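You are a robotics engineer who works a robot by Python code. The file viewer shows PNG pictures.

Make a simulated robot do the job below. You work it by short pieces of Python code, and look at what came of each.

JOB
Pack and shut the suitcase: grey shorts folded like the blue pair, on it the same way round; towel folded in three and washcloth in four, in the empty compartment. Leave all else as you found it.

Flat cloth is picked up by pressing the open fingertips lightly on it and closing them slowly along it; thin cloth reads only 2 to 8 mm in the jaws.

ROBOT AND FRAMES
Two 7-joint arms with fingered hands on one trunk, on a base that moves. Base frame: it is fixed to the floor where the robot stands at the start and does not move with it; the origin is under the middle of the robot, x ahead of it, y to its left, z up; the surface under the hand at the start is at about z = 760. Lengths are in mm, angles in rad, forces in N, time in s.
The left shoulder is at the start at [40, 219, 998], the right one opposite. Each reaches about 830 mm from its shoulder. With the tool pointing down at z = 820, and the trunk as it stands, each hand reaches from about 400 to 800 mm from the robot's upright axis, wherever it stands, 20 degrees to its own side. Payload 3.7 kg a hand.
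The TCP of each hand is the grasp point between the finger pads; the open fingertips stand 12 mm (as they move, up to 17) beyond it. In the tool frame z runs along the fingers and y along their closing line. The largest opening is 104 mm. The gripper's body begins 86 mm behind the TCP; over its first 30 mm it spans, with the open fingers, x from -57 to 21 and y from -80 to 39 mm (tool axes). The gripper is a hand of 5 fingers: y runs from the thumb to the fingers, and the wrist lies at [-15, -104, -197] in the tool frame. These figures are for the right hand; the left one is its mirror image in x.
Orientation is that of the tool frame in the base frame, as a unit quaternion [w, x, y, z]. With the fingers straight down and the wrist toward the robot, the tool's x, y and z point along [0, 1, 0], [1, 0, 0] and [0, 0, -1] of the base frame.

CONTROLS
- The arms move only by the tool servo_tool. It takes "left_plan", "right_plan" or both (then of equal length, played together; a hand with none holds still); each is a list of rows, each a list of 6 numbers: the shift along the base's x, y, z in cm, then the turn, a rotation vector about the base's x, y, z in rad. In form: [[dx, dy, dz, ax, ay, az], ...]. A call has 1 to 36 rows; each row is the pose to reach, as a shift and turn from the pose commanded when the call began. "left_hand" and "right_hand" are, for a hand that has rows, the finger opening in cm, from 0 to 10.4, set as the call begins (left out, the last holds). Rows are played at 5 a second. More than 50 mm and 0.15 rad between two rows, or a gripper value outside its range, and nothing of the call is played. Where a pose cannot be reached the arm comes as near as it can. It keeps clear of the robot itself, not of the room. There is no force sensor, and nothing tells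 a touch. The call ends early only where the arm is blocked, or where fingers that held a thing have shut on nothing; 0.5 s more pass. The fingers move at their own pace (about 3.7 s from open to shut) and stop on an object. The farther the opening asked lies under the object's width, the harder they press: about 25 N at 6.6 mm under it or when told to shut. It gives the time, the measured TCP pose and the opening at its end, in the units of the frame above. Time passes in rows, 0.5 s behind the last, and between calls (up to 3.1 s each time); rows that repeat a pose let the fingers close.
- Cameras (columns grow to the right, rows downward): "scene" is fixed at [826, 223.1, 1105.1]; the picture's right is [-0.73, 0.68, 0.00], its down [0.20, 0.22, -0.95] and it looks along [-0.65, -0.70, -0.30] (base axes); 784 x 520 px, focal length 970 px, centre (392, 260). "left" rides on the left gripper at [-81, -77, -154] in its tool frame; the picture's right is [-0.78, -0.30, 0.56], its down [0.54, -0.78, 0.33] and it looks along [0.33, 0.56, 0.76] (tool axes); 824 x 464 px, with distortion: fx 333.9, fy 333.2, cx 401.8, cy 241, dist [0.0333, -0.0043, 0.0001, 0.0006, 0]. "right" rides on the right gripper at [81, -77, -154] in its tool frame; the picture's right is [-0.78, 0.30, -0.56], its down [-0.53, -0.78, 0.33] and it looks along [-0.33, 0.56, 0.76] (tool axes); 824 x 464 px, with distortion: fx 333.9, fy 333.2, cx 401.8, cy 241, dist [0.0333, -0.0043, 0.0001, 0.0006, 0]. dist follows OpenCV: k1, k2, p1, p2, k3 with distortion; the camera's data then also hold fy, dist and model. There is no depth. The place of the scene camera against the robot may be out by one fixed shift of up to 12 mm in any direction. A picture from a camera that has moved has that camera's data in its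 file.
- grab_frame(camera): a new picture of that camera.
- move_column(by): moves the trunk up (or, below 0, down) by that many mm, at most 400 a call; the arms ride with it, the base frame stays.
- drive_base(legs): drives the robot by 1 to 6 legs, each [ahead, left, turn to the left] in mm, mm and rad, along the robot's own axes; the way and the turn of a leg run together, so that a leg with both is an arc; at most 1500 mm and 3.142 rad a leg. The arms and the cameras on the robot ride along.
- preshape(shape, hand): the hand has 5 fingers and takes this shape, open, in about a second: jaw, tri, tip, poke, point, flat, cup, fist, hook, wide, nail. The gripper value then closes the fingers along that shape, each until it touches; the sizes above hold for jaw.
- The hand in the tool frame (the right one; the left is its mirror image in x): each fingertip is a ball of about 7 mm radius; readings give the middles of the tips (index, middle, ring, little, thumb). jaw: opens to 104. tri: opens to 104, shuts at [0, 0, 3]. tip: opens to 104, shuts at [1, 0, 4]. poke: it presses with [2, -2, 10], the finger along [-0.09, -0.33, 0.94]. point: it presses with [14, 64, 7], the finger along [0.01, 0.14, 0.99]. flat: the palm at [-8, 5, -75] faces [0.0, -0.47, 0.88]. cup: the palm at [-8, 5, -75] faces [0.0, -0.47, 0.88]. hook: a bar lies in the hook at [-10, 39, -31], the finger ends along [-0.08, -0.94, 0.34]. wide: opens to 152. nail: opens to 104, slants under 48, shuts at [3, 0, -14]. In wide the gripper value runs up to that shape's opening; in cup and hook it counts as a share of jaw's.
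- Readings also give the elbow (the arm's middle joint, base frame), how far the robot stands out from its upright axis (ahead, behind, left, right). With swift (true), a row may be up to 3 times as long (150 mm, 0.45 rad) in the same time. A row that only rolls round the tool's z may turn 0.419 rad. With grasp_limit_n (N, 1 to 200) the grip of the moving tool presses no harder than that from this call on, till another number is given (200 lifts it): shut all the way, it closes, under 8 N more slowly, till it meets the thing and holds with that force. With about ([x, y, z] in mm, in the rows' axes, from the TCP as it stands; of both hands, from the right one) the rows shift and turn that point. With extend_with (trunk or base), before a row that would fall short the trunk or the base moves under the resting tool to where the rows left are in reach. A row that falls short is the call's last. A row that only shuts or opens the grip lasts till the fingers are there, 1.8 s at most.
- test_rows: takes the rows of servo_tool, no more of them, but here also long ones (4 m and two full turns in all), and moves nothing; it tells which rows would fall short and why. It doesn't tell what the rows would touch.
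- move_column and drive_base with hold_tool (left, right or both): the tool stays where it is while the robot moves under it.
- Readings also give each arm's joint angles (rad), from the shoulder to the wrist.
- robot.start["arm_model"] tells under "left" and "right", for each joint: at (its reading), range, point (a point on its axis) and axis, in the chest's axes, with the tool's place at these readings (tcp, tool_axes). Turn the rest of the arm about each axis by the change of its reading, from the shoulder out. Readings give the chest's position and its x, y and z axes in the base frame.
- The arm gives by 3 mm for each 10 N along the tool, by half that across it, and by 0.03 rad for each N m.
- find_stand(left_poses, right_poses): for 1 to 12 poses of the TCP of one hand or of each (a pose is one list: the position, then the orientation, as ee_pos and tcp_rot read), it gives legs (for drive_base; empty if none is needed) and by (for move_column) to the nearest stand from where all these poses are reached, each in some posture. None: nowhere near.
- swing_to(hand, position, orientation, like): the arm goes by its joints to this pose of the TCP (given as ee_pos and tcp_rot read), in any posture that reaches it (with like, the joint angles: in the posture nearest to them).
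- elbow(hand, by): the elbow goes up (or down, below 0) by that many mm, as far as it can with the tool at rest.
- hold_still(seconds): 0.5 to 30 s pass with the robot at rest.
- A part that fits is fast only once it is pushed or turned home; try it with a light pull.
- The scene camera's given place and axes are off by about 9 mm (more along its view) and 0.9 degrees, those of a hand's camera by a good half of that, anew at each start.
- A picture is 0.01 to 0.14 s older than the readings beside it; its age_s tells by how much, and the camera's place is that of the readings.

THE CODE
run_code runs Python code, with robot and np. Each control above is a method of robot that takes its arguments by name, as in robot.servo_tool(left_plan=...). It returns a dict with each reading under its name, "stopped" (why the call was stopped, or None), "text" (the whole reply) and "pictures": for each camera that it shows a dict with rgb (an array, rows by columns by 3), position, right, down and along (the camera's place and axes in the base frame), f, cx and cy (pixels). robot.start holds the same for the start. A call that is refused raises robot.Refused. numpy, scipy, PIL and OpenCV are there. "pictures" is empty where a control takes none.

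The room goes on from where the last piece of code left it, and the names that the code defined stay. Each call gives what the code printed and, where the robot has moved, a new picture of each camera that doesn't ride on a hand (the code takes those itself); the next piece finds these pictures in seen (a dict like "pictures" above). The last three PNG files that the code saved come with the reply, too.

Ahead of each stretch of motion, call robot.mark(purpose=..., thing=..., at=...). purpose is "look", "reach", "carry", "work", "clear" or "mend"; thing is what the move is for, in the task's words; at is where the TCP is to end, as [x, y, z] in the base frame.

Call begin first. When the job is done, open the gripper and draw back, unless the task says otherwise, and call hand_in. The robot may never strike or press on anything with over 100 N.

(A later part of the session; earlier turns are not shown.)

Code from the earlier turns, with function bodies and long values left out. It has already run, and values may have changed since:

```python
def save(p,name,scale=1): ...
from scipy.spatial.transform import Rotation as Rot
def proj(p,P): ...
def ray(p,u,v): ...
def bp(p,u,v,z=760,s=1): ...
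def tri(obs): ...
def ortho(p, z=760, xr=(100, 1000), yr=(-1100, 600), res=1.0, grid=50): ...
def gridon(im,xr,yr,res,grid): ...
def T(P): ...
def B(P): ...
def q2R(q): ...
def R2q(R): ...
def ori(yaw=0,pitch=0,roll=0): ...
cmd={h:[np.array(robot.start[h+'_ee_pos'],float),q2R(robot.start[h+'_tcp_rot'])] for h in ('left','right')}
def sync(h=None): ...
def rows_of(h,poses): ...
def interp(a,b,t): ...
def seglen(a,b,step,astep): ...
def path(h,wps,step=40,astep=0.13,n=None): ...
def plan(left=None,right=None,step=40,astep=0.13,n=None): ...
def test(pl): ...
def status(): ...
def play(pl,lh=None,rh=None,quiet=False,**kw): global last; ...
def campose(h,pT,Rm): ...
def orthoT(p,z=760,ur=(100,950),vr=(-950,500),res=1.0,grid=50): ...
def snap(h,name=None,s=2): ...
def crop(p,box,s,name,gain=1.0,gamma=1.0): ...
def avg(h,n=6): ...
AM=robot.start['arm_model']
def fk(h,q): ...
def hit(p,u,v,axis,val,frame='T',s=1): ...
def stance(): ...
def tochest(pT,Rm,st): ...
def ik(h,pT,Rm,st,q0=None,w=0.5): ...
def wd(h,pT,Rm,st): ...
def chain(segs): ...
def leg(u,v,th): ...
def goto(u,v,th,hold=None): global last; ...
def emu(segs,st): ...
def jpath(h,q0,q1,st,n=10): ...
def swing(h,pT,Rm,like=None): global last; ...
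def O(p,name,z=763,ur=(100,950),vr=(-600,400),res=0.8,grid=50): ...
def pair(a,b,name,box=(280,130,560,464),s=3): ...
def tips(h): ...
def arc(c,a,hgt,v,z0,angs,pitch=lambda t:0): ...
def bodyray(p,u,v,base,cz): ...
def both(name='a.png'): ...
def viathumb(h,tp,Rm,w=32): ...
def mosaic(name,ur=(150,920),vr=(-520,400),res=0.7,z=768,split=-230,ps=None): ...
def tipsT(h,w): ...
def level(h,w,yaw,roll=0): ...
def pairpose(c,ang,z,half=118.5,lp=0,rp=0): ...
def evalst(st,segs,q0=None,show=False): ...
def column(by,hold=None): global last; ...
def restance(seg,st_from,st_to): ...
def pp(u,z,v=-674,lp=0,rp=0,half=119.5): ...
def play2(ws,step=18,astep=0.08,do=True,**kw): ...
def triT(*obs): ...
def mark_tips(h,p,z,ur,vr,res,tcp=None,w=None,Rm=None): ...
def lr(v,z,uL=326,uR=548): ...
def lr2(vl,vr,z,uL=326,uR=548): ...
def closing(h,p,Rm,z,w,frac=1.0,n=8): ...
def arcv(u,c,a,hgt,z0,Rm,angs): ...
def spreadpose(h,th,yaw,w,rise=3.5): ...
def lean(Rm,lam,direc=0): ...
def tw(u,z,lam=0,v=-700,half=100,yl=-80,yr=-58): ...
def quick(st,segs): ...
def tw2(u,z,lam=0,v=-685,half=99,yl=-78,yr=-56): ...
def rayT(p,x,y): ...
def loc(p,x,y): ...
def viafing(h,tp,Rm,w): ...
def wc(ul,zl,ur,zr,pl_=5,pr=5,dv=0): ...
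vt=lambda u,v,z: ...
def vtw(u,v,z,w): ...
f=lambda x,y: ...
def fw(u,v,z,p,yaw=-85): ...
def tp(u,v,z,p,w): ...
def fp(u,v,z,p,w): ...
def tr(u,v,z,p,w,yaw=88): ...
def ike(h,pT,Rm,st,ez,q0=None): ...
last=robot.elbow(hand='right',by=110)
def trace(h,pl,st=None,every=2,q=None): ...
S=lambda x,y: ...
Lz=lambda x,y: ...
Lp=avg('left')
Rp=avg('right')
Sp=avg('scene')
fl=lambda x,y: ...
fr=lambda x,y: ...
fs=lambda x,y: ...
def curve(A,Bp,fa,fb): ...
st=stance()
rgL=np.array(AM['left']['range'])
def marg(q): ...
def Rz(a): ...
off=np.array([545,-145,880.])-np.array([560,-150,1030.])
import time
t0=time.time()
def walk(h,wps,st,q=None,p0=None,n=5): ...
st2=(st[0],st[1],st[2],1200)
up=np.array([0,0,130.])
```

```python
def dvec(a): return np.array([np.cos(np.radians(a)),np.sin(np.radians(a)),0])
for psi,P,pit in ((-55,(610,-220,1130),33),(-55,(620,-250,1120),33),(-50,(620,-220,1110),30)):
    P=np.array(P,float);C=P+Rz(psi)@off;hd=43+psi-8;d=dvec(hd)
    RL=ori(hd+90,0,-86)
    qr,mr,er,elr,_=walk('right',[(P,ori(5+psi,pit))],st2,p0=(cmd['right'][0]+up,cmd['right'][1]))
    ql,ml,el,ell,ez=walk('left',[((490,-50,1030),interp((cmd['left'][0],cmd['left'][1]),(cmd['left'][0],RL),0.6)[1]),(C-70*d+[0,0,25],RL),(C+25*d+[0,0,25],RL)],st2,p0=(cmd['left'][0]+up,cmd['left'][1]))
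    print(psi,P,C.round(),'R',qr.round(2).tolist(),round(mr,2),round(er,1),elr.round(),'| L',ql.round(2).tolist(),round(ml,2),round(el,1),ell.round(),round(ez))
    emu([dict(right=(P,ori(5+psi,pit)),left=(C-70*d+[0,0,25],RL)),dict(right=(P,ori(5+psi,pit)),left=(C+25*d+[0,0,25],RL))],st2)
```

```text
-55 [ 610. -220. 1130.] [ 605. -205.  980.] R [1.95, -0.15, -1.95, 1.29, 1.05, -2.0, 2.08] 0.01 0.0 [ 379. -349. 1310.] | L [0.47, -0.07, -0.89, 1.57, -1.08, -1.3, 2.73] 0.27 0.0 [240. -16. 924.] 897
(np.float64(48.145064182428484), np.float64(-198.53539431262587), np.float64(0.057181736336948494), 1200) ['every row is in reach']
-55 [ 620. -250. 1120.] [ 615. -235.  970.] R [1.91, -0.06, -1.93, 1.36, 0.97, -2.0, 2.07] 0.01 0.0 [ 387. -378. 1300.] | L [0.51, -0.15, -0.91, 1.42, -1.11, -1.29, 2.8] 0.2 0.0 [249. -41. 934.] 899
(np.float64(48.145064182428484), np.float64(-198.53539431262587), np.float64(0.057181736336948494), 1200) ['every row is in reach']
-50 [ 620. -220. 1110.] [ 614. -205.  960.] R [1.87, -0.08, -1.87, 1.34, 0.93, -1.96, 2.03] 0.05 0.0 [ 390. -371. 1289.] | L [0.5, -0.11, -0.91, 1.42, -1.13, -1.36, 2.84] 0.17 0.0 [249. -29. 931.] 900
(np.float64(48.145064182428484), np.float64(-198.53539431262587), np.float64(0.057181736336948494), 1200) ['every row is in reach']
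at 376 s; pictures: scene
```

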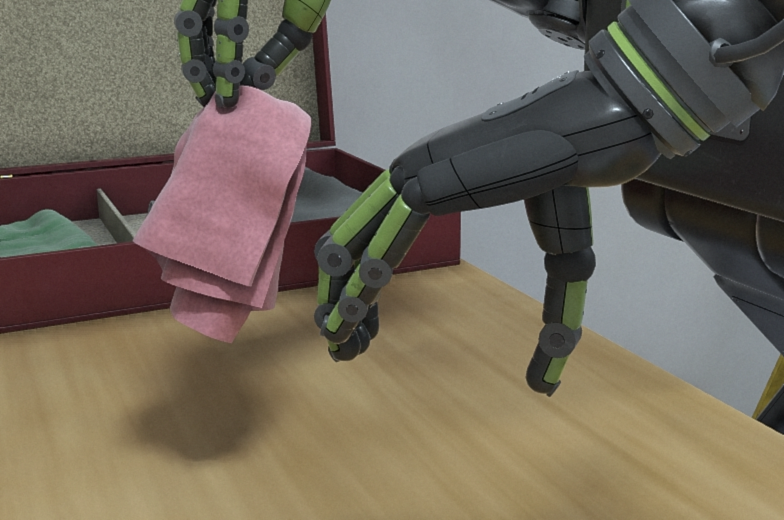

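```python
psi=-57;P=np.array((615,-225,1120.));C=P+Rz(psi)@off;hd=-20;d=dvec(hd);RL=ori(hd+90,0,-86)
S=C-62*d+[0,0,25]
robot.mark(purpose='mend',thing='washcloth',at=B(S).tolist())
column(130)
Rm_=interp((cmd['left'][0],cmd['left'][1]),(cmd['left'][0],RL),0.6)[1]
pl=plan(left=[((485,-50,1030),Rm_),(S,RL)],right=[(P,ori(5+psi,33))],step=25,astep=0.11)
print(len(pl['left']));r=test(pl)
if 'every row is in reach' in r['text']: play(pl,lh=26)
```

```text
left T [ 530.3   84.3 1060. ] err [0. 0. 0.] ang 0.000 w 72.8 q [1.27, 1.32, -1.09, 1.95, 1.64, -0.95, -0.1] elb [ 184.1  328.  1180. ]
right T [ 559.4 -149.6 1159.9] err [0. 0. 0.] ang 0.000 w 0.0 q [2.03, 0.25, -1.71, 1.92, 0.89, -1.44, 1.7] elb [ 371.9 -473.5 1336. ]
t 378.1 stopped None base [-8.7, -204.1, -0.28] chest [-1.9, -199.3, 1199.3]
20
every row is in reach
left fingertips at the last pose, as now bent (base frame): [[507.0, -303.0, 1001.0], [506.0, -302.0, 984.0], [502.0, -299.0, 967.0], [492.0, -289.0, 954.0], [455.0, -372.0, 995.0]]
right fingertips at the last pose, as now bent (base frame): [[536.0, -387.0, 1118.0], [518.0, -400.0, 1119.0], [502.0, -398.0, 1120.0], [487.0, -398.0, 1132.0], [520.0, -382.0, 1112.0]]
left T [ 552.2 -189.3  995.5] err [-0.5 -0.8  0.5] ang 0.003 w 26.7 q [0.41, 0.11, -1.11, 1.85, -1.07, -1.55, 2.75] elb [225.4  41.1 912.8]
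right T [ 614.9 -224.9 1120.6] err [-0.1  0.1  0.6] ang 0.007 w 0.0 q [1.94, -0.15, -1.96, 1.29, 1.05, -2.01, 2.1] elb [ 383.6 -348.3 1305. ]
t 382.8 stopped None base [-8.8, -204.1, -0.28] chest [-2.0, -200.9, 1200.1]
at 383 s; pictures: scene
```

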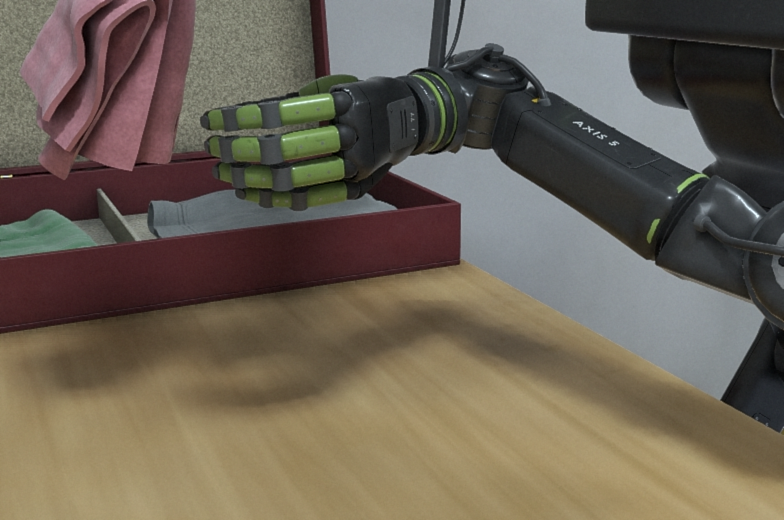

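```python
Lp=avg('left');Rp=avg('right');Sp=avg('scene')
both('a.png');crop(Sp,(0,0,330,230),4,'s.png',1.15)
print(tips('left').round())
```

```text
[[ 563. -172. 1001.]
 [ 561. -171.  983.]
 [ 557. -169.  968.]
 [ 547. -164.  954.]
 [ 548. -210.  995.]]
at 384 s; pictures: a.png, s.png
```

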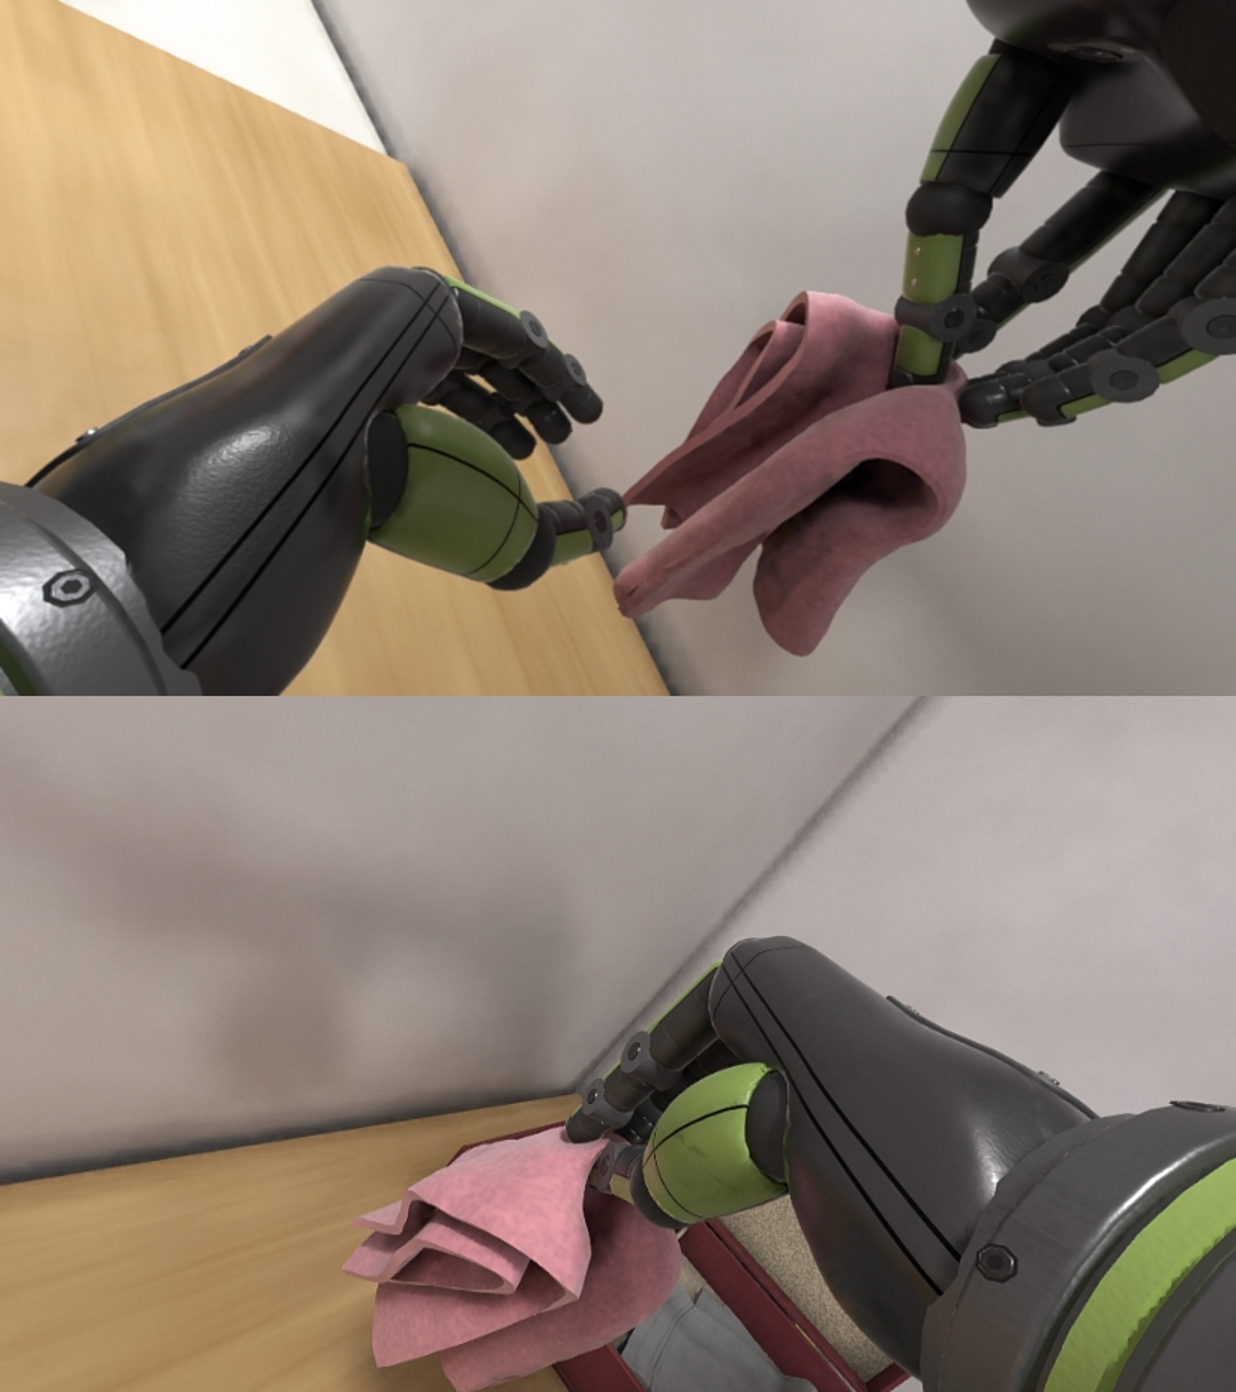

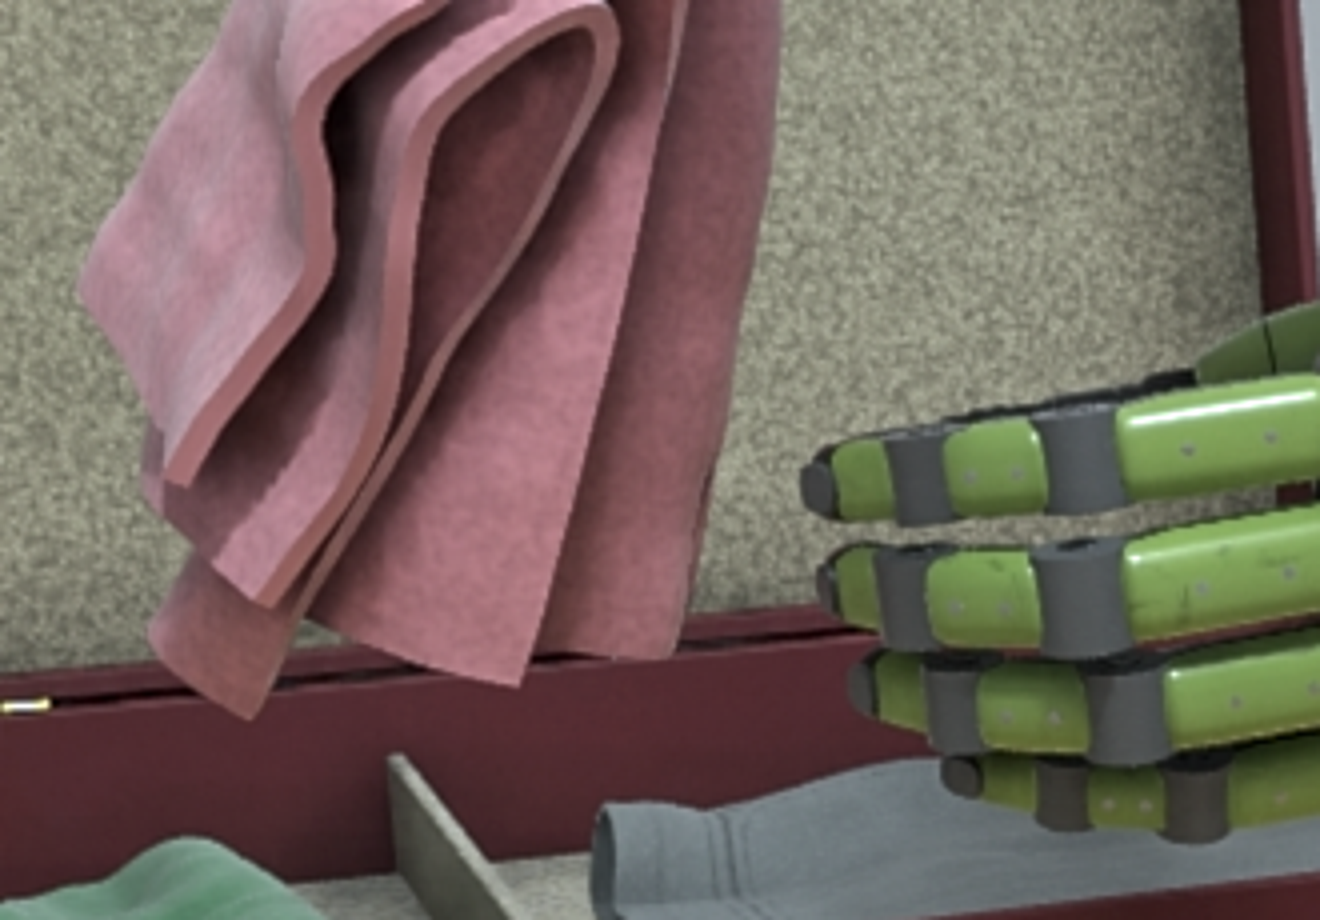

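```python
tp=tips('left')
print('scene tips',(proj(Sp,B(tp))*4).round())
print('left tips',(proj(Lp,B(tp))*1.5).round())
crop(Lp,(370,230,560,440),6,'a.png',1.5)
crop(Rp,(210,300,440,464),6,'b.png',1.2)
```

```text
scene tips [[791. 500.]
 [810. 607.]
 [841. 702.]
 [919. 782.]
 [819. 495.]]
left tips [[602. 405.]
 [567. 426.]
 [533. 443.]
 [489. 452.]
 [622. 510.]]
at 384 s; pictures: a.png, b.png
```

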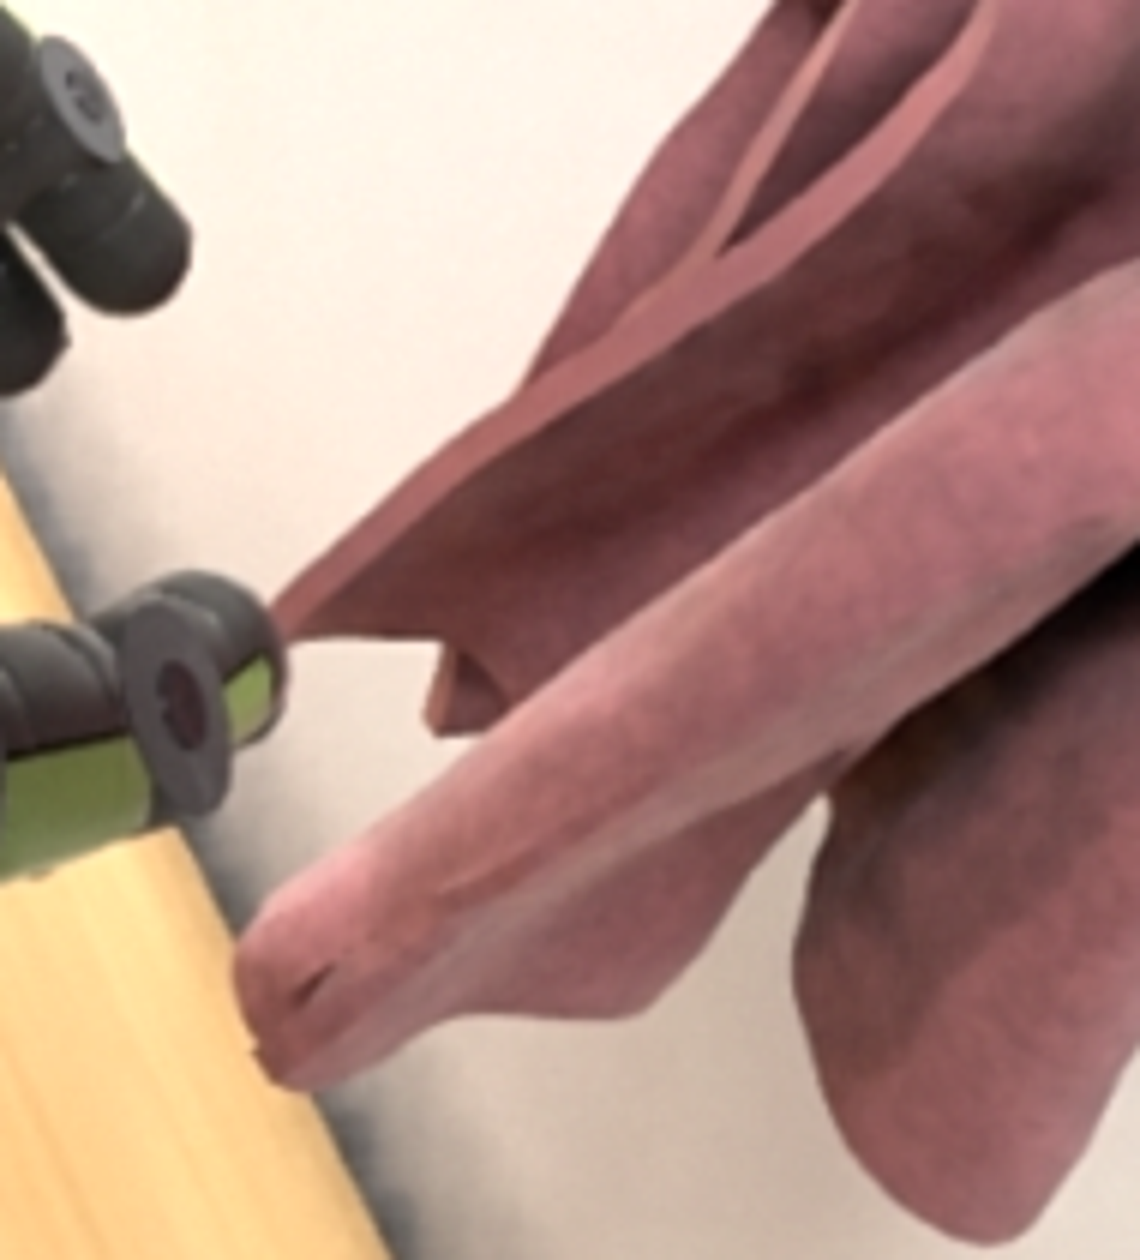

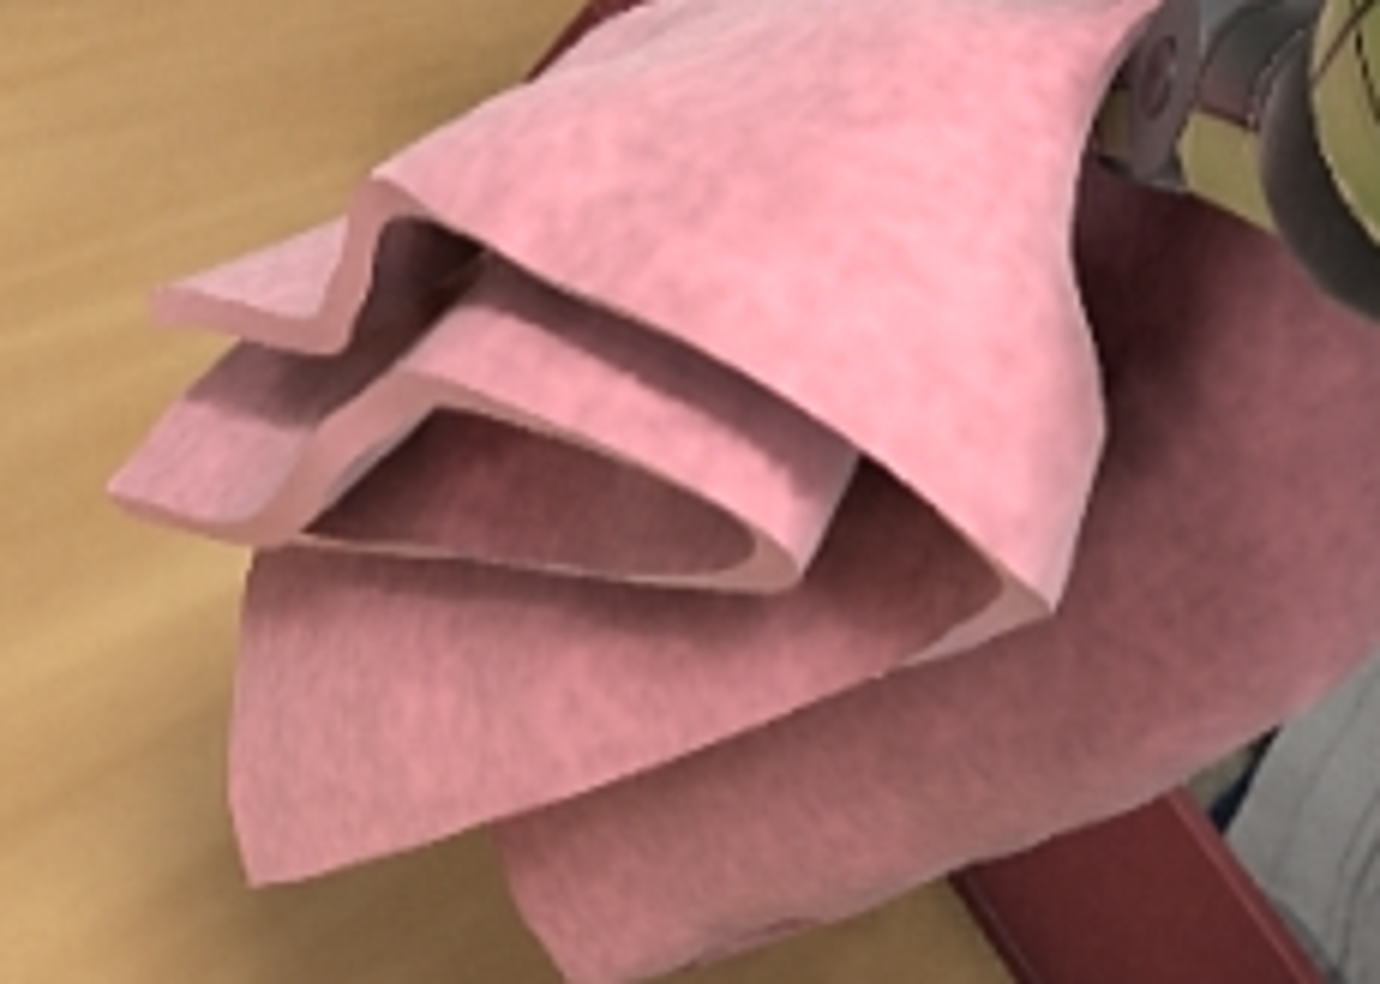

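```python
def shifted(p,P,obs):
    "camera moved so that table point P shows at pixel obs"
    q=dict(p);X=B(P);o=np.array(p['position'],float);d=ray(p,*obs);d=d/np.linalg.norm(d)
    q['position']=X-d*np.linalg.norm(X-o);return q
Lc=shifted(Lp,tp[0],(370+128/6,230+255/6));Sc=shifted(Sp,tp[0],(835/4,482/4))
print(T(Lc['position']-Lp['position']).round(1),T(Sc['position']-Sp['position']).round(1), (proj(Lc,B(tp[4]))-[370,230])*6)
fl=lambda x,y:(Lc,370+x/6,230+y/6)
fr=lambda x,y:(Rp,210+x/6,300+y/6)
fs=lambda x,y:(Sc,x/4,y/4)
print('L4',triT(fl(262,640),fs(520,685)),triT(fl(262,640),fr(252,885))[0],triT(fs(520,685),fr(252,885))[0])
print('L3',triT(fl(435,732),fs(250,718)))
print('side');curve([(380,530),(480,450),(620,360),(800,220)],[(520,685),(570,520),(620,330),(680,10)],fl,fs)
print('bottom');curve([(350,637),(440,642),(500,690)],[(520,685),(420,660),(310,618)],fl,fs)
print('F2');curve([(250,970),(450,770),(700,600)],[(675,655),(720,430),(770,150)],fl,fs)
```

```text
[ 3.  -1.8  5.1] [ 6.9 -1.5 -2.6] [199.2 675.6]
L4 (array([ 609.1, -209.1,  965.8]), [array([-1.5,  0.4]), array([-1. , -1.3])]) [ 615.4 -212.4  966.3] [ 612.2 -215.5  965.1]
L3 (array([ 649.8, -230.6,  959.7]), [array([-0.9,  0.3]), array([-0.7, -1. ])])
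side
(380, 530) [ 599. -206.  993.] [[-0.4  0.1]
 [-0.2 -0.3]] [570. 520.]
(480, 450) [ 593. -204. 1011.] [[-0.1  0. ]
 [-0.1 -0.1]] [599. 410.]
(620, 360) [ 586. -204. 1031.] [[ 0.2 -0.1]
 [ 0.1  0.3]] [629. 279.]
(800, 220) [ 580. -202. 1055.] [[ 0.8 -0.4]
 [ 0.2  0.7]] [658. 128.]
bottom
(350, 637) [ 624. -214.  970.] [[-0.3  0.1]
 [-0.2 -0.3]] [420. 660.]
(440, 642) [ 635. -220.  975.] [[-0.2  0. ]
 [-0.1 -0.1]] [339. 629.]
(500, 690) [ 639. -229.  976.] [[-1.2  0.4]
 [-0.8 -1.3]] [310. 618.]
F2
(250, 970) [ 574. -237.  968.] [[ 0. -0.]
 [ 0.  0.]] [682. 619.]
(450, 770) [ 567. -229. 1002.] [[-0.1  0. ]
 [-0.  -0. ]] [720. 430.]
(700, 600) [ 559. -226. 1035.] [[ 0.6 -0.2]
 [ 0.2  0.5]] [754. 238.]
at 384 s; pictures: none, as the robot has not moved
```

```python
Cn=np.array([610,-210,966.]);n_=dvec(70)
G=Cn+12*d+3*n_+[0,0,24]
robot.mark(purpose='mend',thing='washcloth',at=B(G).tolist())
pl=plan(left=[(G-45*d+2*n_,RL),(G,RL)],step=14)
play(pl,lh=23)
Lp=avg('left',3);Rp=avg('right',3);Sp=avg('scene',3)
crop(Lp,(300,150,620,440),4,'a.png',1.5);crop(Rp,(190,280,440,464),5,'b.png',1.2);crop(Sp,(0,0,330,230),4,'s.png',1.15)
```

```text
left T [ 622.1 -212.3  990.8] err [-0.2 -1.   0.8] ang 0.002 w 24.9 q [0.54, 0.01, -1.05, 1.58, -0.99, -1.43, 2.83] elb [262.4  10.2 932.9]
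right T [ 615.1 -225.2 1120.3] err [ 0.1 -0.2  0.3] ang 0.007 w 0.0 q [1.94, -0.15, -1.96, 1.28, 1.06, -2.02, 2.1] elb [ 384.2 -347.  1304. ]
t 385.9 stopped None base [-8.8, -204.1, -0.28] chest [-1.7, -201.5, 1199.5]
at 387 s; pictures: scene, a.png, b.png, s.png
```

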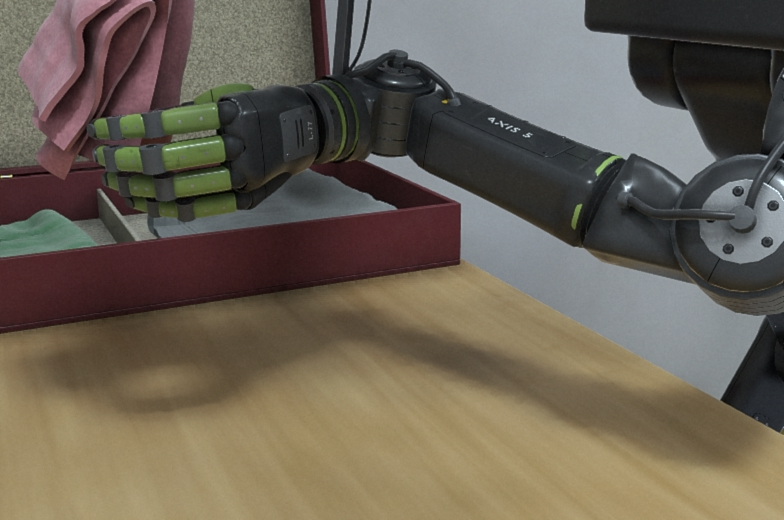

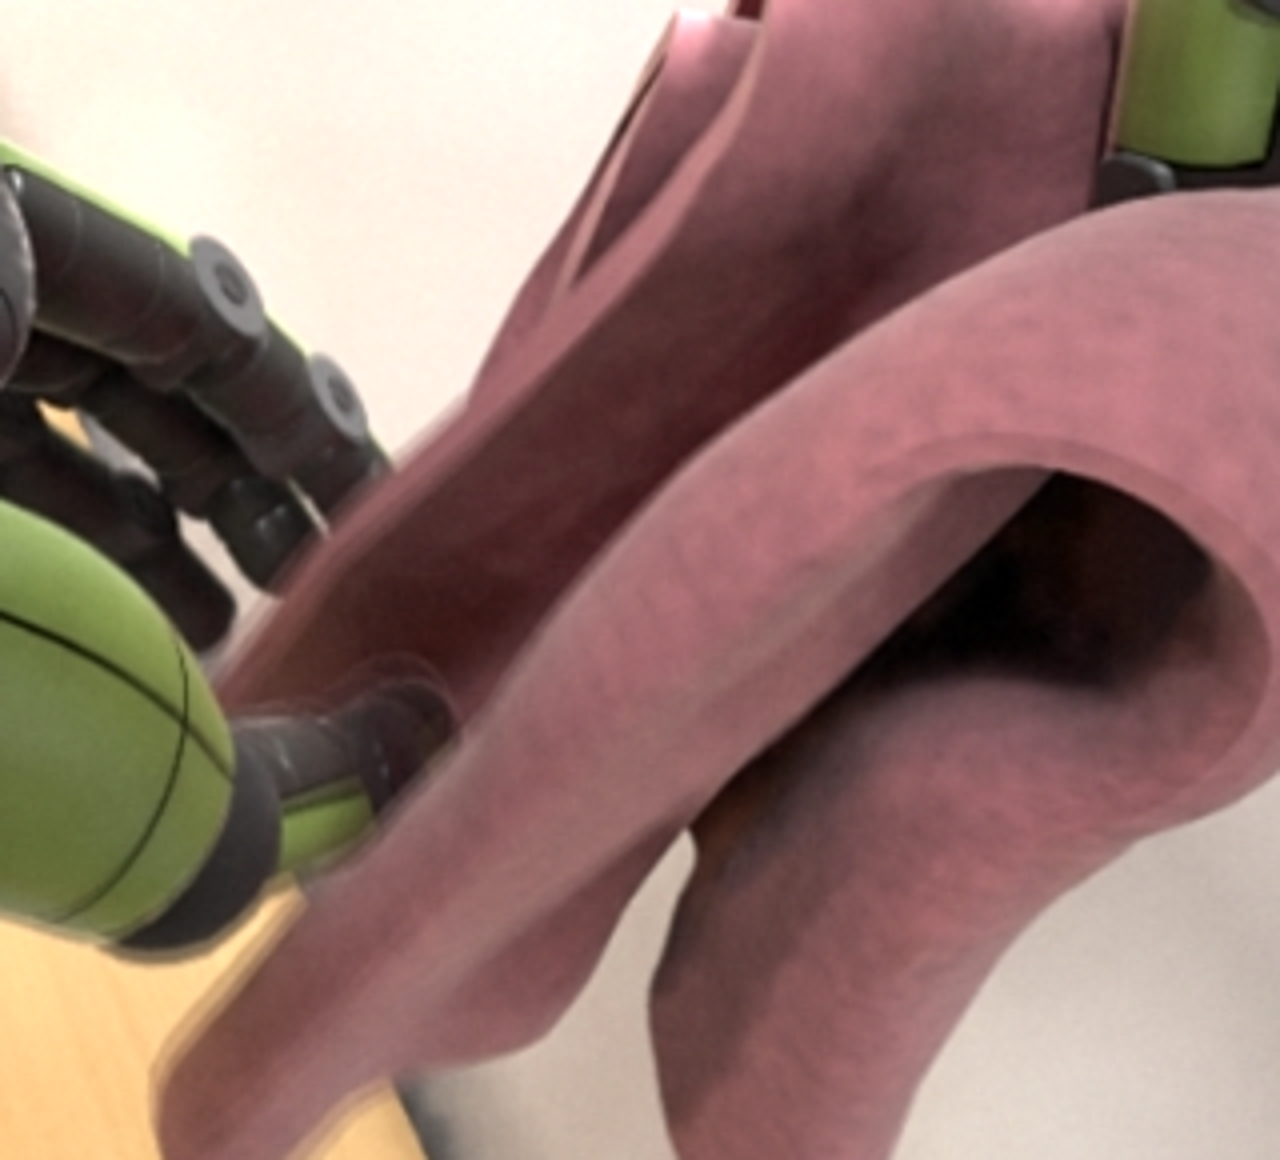

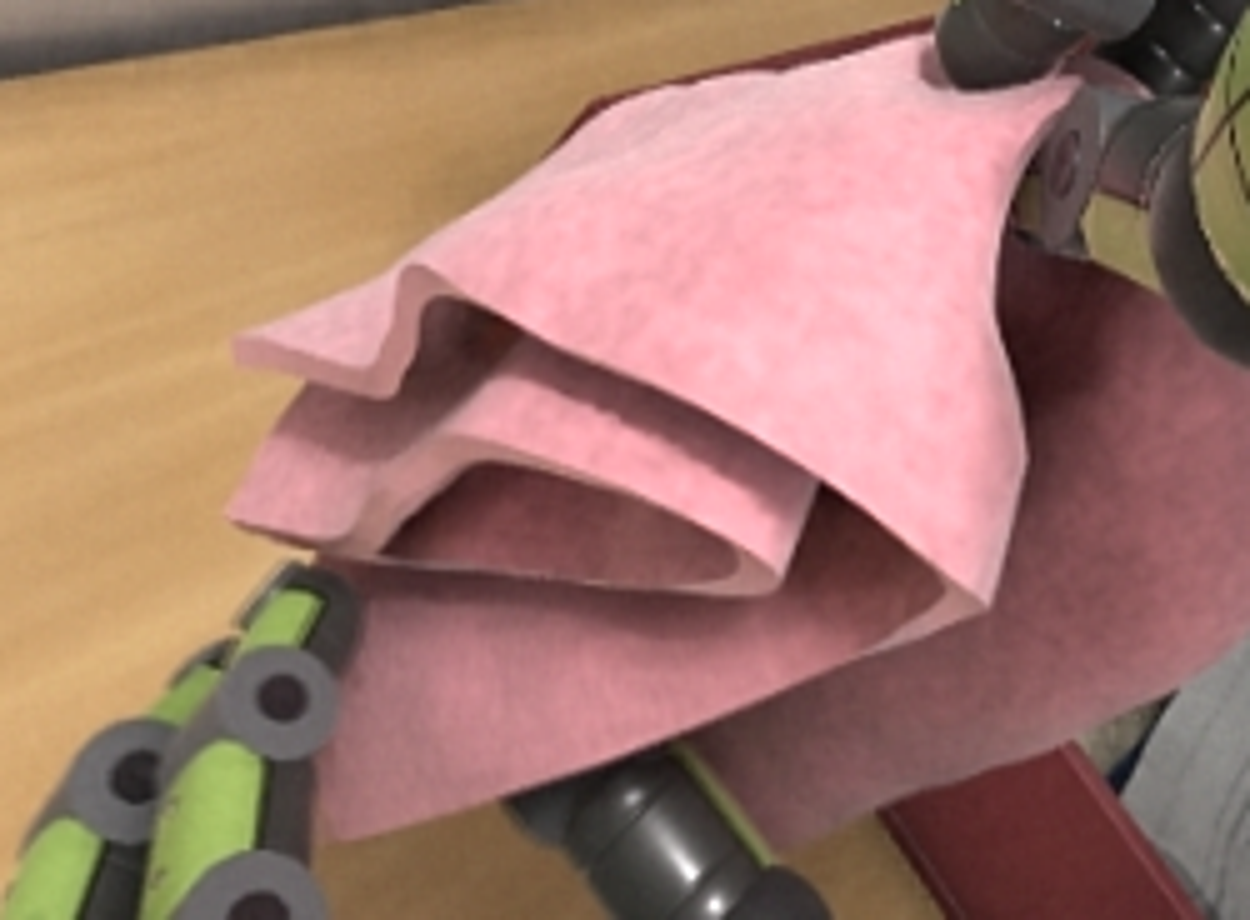

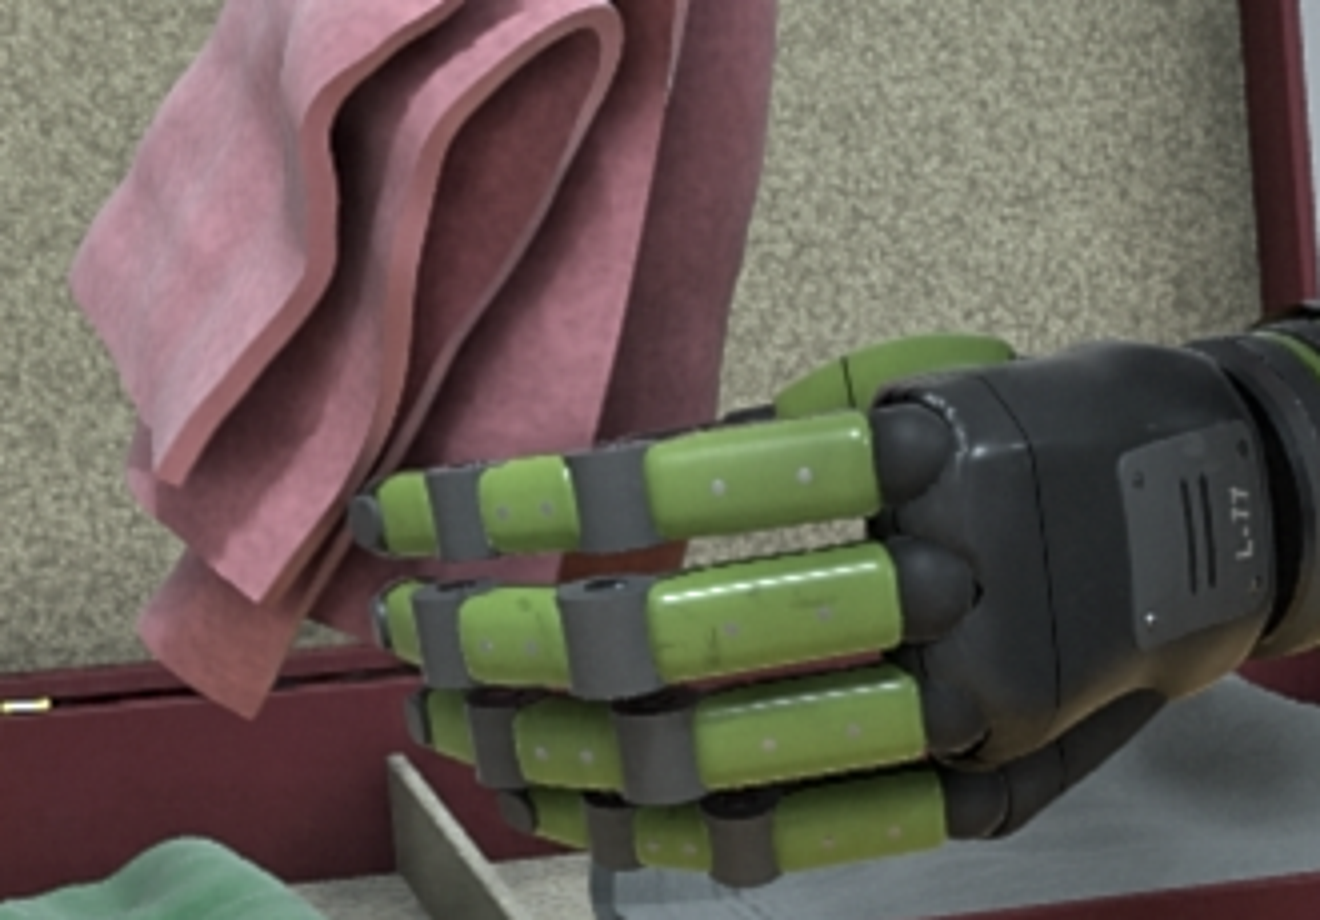

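```python
play({'left':[tuple(cmd['left'])]*5},lh=0)
def body(h,p,Rm,pts=None):
    s=1 if h=='right' else -1
    L=[((-10*s,0,-5),22),((-17*s,15,-50),38),((-18*s,-15,-100),50),((-15*s,-60,-150),48),((-15*s,-104,-197),58),((81*s,-77,-154),35),((45*s,-90,-170),35)]
    out=[(T(p+Rm@np.array(a,float)),r) for a,r in L]
    if pts is not None:
        for f in (0.25,0.5,0.75,1): out.append((out[4][0]*(1-f)+pts[3]*f,52))
    return out
def clear(pl,st=None):
    st=st or stance();N=len(next(iter(pl.values())));q={h:np.array(last[h+'_joint angles']) for h in('left','right')};res=[]
    for i in range(N):
        b={};inf={}
        for h in q:
            p,Rm=pl[h][i] if h in pl else cmd[h]
            q[h],e,pts=ik(h,T(p),Rm,st,q[h]);b[h]=body(h,p,Rm,pts);inf[h]=(round(marg(q[h]),2),round(e),pts[3].round().astype(int).tolist(),T(p))
        dmin=min(np.linalg.norm(a-c)-r-s for a,r in b['left'] for c,s in b['right'])
        res.append(dmin)
        if i%2==0 or i==N-1: print(i,'gap',round(dmin),'tcp dist',round(np.linalg.norm(inf['left'][3]-inf['right'][3])),'L',inf['left'][:3],'R',inf['right'][:3])
    return min(res)
ws=[dict(left=((612,-195,1010),ori(62,0,-72)),right=((650,-275,1095),ori(-20,30))),
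    dict(left=((605,-180,1045),ori(48,3,-55)),right=((650,-295,1065),ori(10,25,10)))]
pl=plan(left=[w['left'] for w in ws],right=[w['right'] for w in ws],step=20,astep=0.11)
clear(pl);test(pl)
Lp=avg('left',3);Rp=avg('right',3)
crop(Lp,(300,150,620,440),4,'a.png',1.5);crop(Rp,(190,280,440,464),5,'b.png',1.2)
```

```text
left T [ 621.7 -212.   990.7] err [-0.6 -0.7  0.7] ang 0.002 w 7.2 q [0.54, 0.01, -1.05, 1.58, -0.99, -1.43, 2.83] elb [262.2  11.2 932.9]
right T [ 615.  -225.1 1120.3] err [ 0.  -0.1  0.3] ang 0.007 w 0.0 q [1.94, -0.15, -1.96, 1.28, 1.06, -2.02, 2.1] elb [ 384.2 -347.  1304. ]
t 388.3 stopped None base [-8.8, -204.1, -0.28] chest [-1.8, -201.3, 1199.5]
0 gap 61 tcp dist 124 L (np.float64(0.25), 0, [261, 18, 934]) R (np.float64(0.09), 0, [383, -370, 1309])
2 gap 25 tcp dist 117 L (np.float64(0.42), 0, [265, 33, 937]) R (np.float64(0.26), 0, [383, -420, 1317])
4 gap -14 tcp dist 120 L (np.float64(0.52), 0, [272, 45, 942]) R (np.float64(0.47), 0, [377, -470, 1320])
6 gap -22 tcp dist 118 L (np.float64(0.49), 0, [283, 54, 951]) R (np.float64(0.51), 0, [366, -519, 1315])
8 gap -32 tcp dist 119 L (np.float64(0.43), 0, [296, 62, 963]) R (np.float64(0.5), 0, [350, -564, 1303])
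10 gap -1 tcp dist 125 L (np.float64(0.37), 0, [309, 67, 976]) R (np.float64(0.48), 0, [332, -598, 1288])
every row is in reach
left fingertips at the last pose, as now bent (base frame): [[543.0, -342.0, 1050.0], [536.0, -333.0, 1035.0], [526.0, -325.0, 1023.0], [518.0, -308.0, 1017.0], [529.0, -342.0, 1045.0]]
right fingertips at the last pose, as now bent (base frame): [[544.0, -458.0, 1064.0], [549.0, -478.0, 1061.0], [540.0, -491.0, 1060.0], [534.0, -508.0, 1070.0], [534.0, -470.0, 1058.0]]
at 389 s; pictures: scene, a.png, b.png
```

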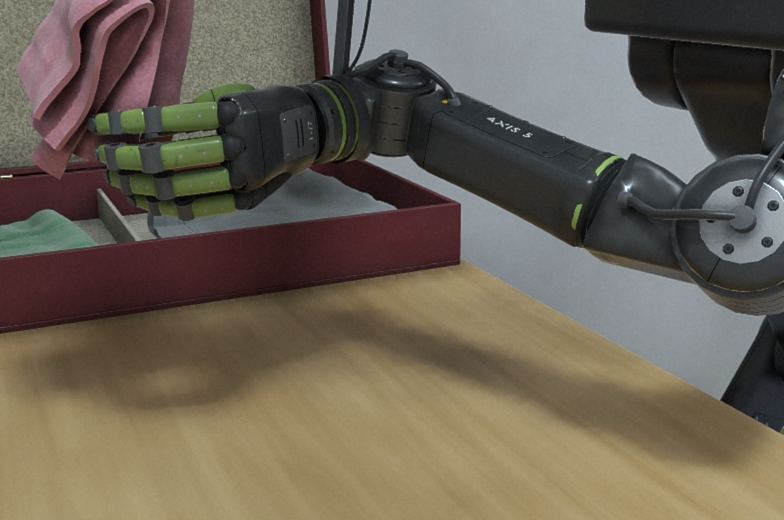

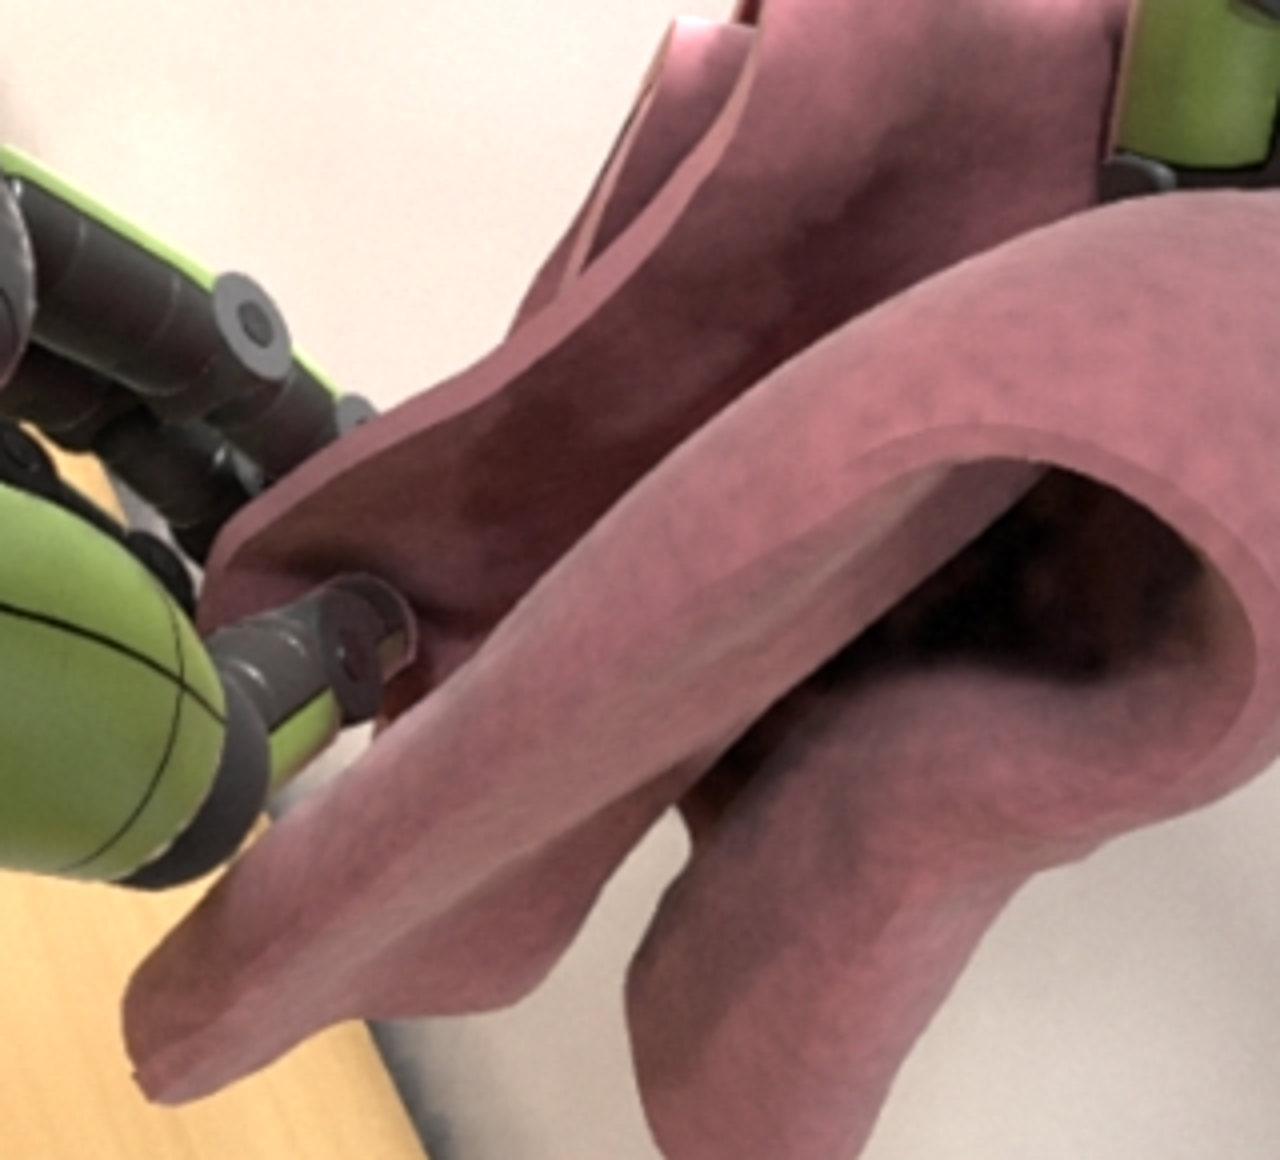

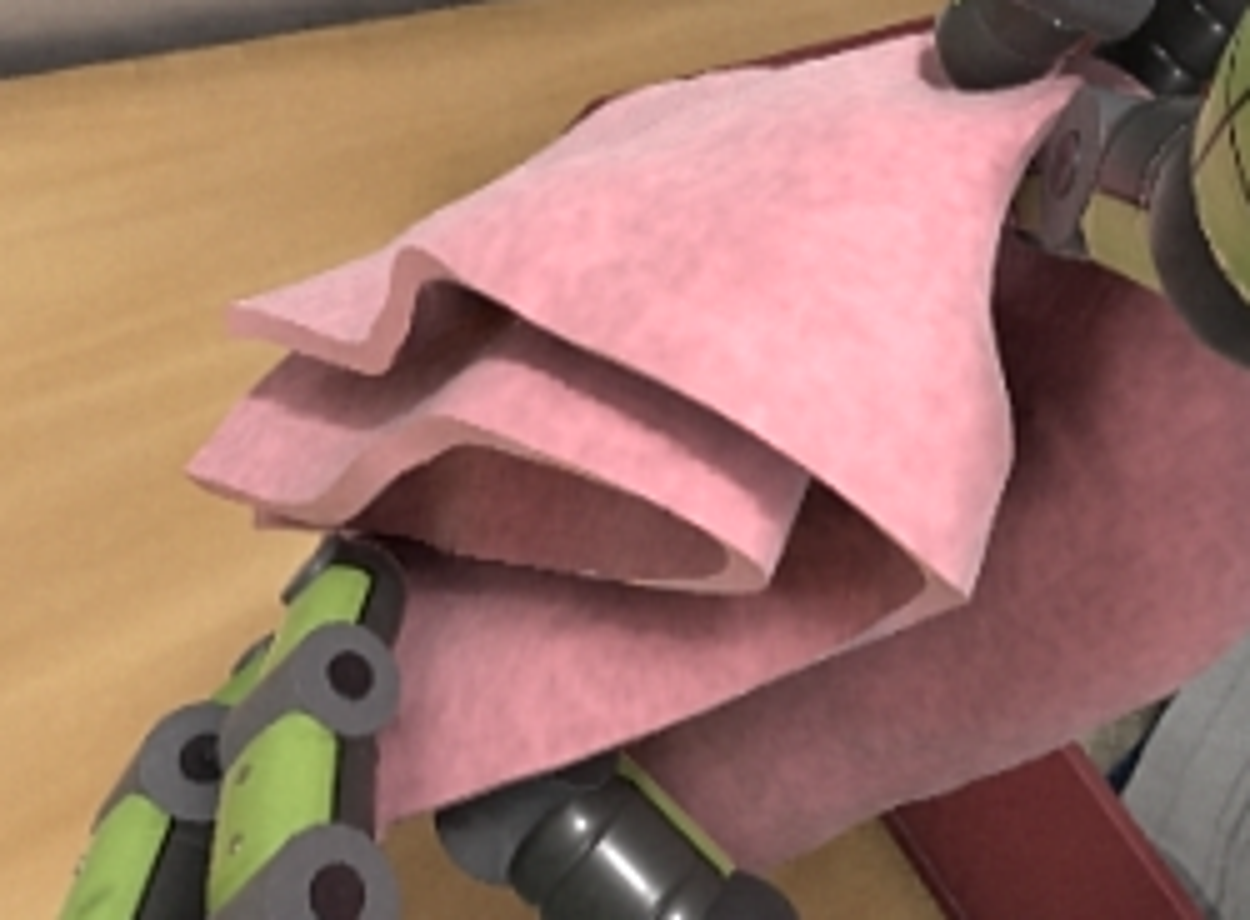

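```python
ws=[dict(left=((618,-205,988),ori(52,0,-84)),right=((640,-255,1103),ori(-10,28))),
    dict(left=((610,-190,1008),ori(30,3,-68)),right=((655,-288,1060),ori(18,25,8)))]
pl=plan(left=[w['left'] for w in ws],right=[w['right'] for w in ws],step=20,astep=0.11)
clear(pl);test(pl)
sv={h:list(cmd[h]) for h in cmd}
for h in cmd: cmd[h]=list(pl[h][-1])
pl2=plan(left=[((605,-170,1040),ori(22,6,-52)),((595,-110,1150),ori(3,20,-15)),((590,-90,1185),ori(-5,25,0))],right=[((650,-310,1075),ori(15,22,15)),((590,-380,1020),ori(0,10,45)),((570,-330,945),ori(-12,0,70))],step=25,astep=0.11)
for h in cmd: cmd[h]=sv[h]
full={h:pl[h]+pl2[h] for h in pl};print(len(pl['left']),len(pl2['left']));clear(full);test(full)
```

```text
0 gap 71 tcp dist 129 L (np.float64(0.18), 0, [260, 25, 933]) R (np.float64(0.08), 0, [382, -367, 1310])
2 gap 58 tcp dist 128 L (np.float64(0.21), 0, [258, 56, 934]) R (np.float64(0.24), 0, [382, -410, 1320])
4 gap 51 tcp dist 128 L (np.float64(0.23), 0, [258, 86, 939]) R (np.float64(0.42), 0, [377, -454, 1325])
6 gap 46 tcp dist 124 L (np.float64(0.35), 0, [267, 112, 953]) R (np.float64(0.55), 0, [368, -499, 1324])
8 gap 27 tcp dist 117 L (np.float64(0.46), 0, [277, 137, 971]) R (np.float64(0.53), 0, [355, -549, 1308])
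10 gap 46 tcp dist 117 L (np.float64(0.57), 0, [287, 159, 994]) R (np.float64(0.5), 0, [339, -587, 1290])
11 gap 67 tcp dist 120 L (np.float64(0.56), 0, [292, 169, 1006]) R (np.float64(0.47), 0, [332, -601, 1283])
every row is in reach
left fingertips at the last pose, as now bent (base frame): [[544.0, -356.0, 1014.0], [541.0, -348.0, 997.0], [535.0, -341.0, 982.0], [532.0, -324.0, 973.0], [531.0, -353.0, 1008.0]]
right fingertips at the last pose, as now bent (base frame): [[549.0, -452.0, 1058.0], [558.0, -472.0, 1056.0], [551.0, -486.0, 1056.0], [547.0, -503.0, 1067.0], [542.0, -466.0, 1053.0]]
12 12
0 gap 71 tcp dist 129 L (np.float64(0.18), 0, [260, 25, 933]) R (np.float64(0.08), 0, [382, -367, 1310])
2 gap 58 tcp dist 128 L (np.float64(0.21), 0, [258, 56, 934]) R (np.float64(0.24), 0, [382, -410, 1320])
4 gap 51 tcp dist 128 L (np.float64(0.23), 0, [258, 86, 939]) R (np.float64(0.42), 0, [377, -454, 1325])
6 gap 46 tcp dist 124 L (np.float64(0.35), 0, [267, 112, 953]) R (np.float64(0.55), 0, [368, -499, 1324])
8 gap 27 tcp dist 117 L (np.float64(0.46), 0, [277, 137, 971]) R (np.float64(0.53), 0, [355, -549, 1308])
10 gap 46 tcp dist 117 L (np.float64(0.57), 0, [287, 159, 994]) R (np.float64(0.5), 0, [339, -587, 1290])
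12 gap 84 tcp dist 138 L (np.float64(0.53), 0, [305, 179, 1029]) R (np.float64(0.45), 0, [320, -612, 1291])
14 gap 112 tcp dist 164 L (np.float64(0.5), 0, [325, 191, 1073]) R (np.float64(0.45), 0, [298, -642, 1276])
16 gap 150 tcp dist 207 L (np.float64(0.48), 0, [338, 198, 1113]) R (np.float64(0.46), 0, [272, -669, 1252])
18 gap 196 tcp dist 261 L (np.float64(0.48), 0, [346, 200, 1150]) R (np.float64(0.46), 0, [245, -690, 1233])
20 gap 227 tcp dist 294 L (np.float64(0.51), 0, [351, 199, 1186]) R (np.float64(0.61), 0, [235, -696, 1177])
22 gap 259 tcp dist 323 L (np.float64(0.5), 0, [348, 204, 1209]) R (np.float64(0.65), 0, [221, -688, 1105])
23 gap 277 tcp dist 340 L (np.float64(0.49), 0, [345, 207, 1219]) R (np.float64(0.68), 0, [210, -678, 1069])
every row is in reach
left fingertips at the last pose, as now bent (base frame): [[549.0, -262.0, 1186.0], [554.0, -244.0, 1186.0], [556.0, -226.0, 1187.0], [558.0, -211.0, 1199.0], [540.0, -250.0, 1184.0]]
right fingertips at the last pose, as now bent (base frame): [[457.0, -471.0, 950.0], [462.0, -478.0, 931.0], [452.0, -483.0, 919.0], [445.0, -499.0, 910.0], [447.0, -471.0, 937.0]]
at 389 s; pictures: scene
```

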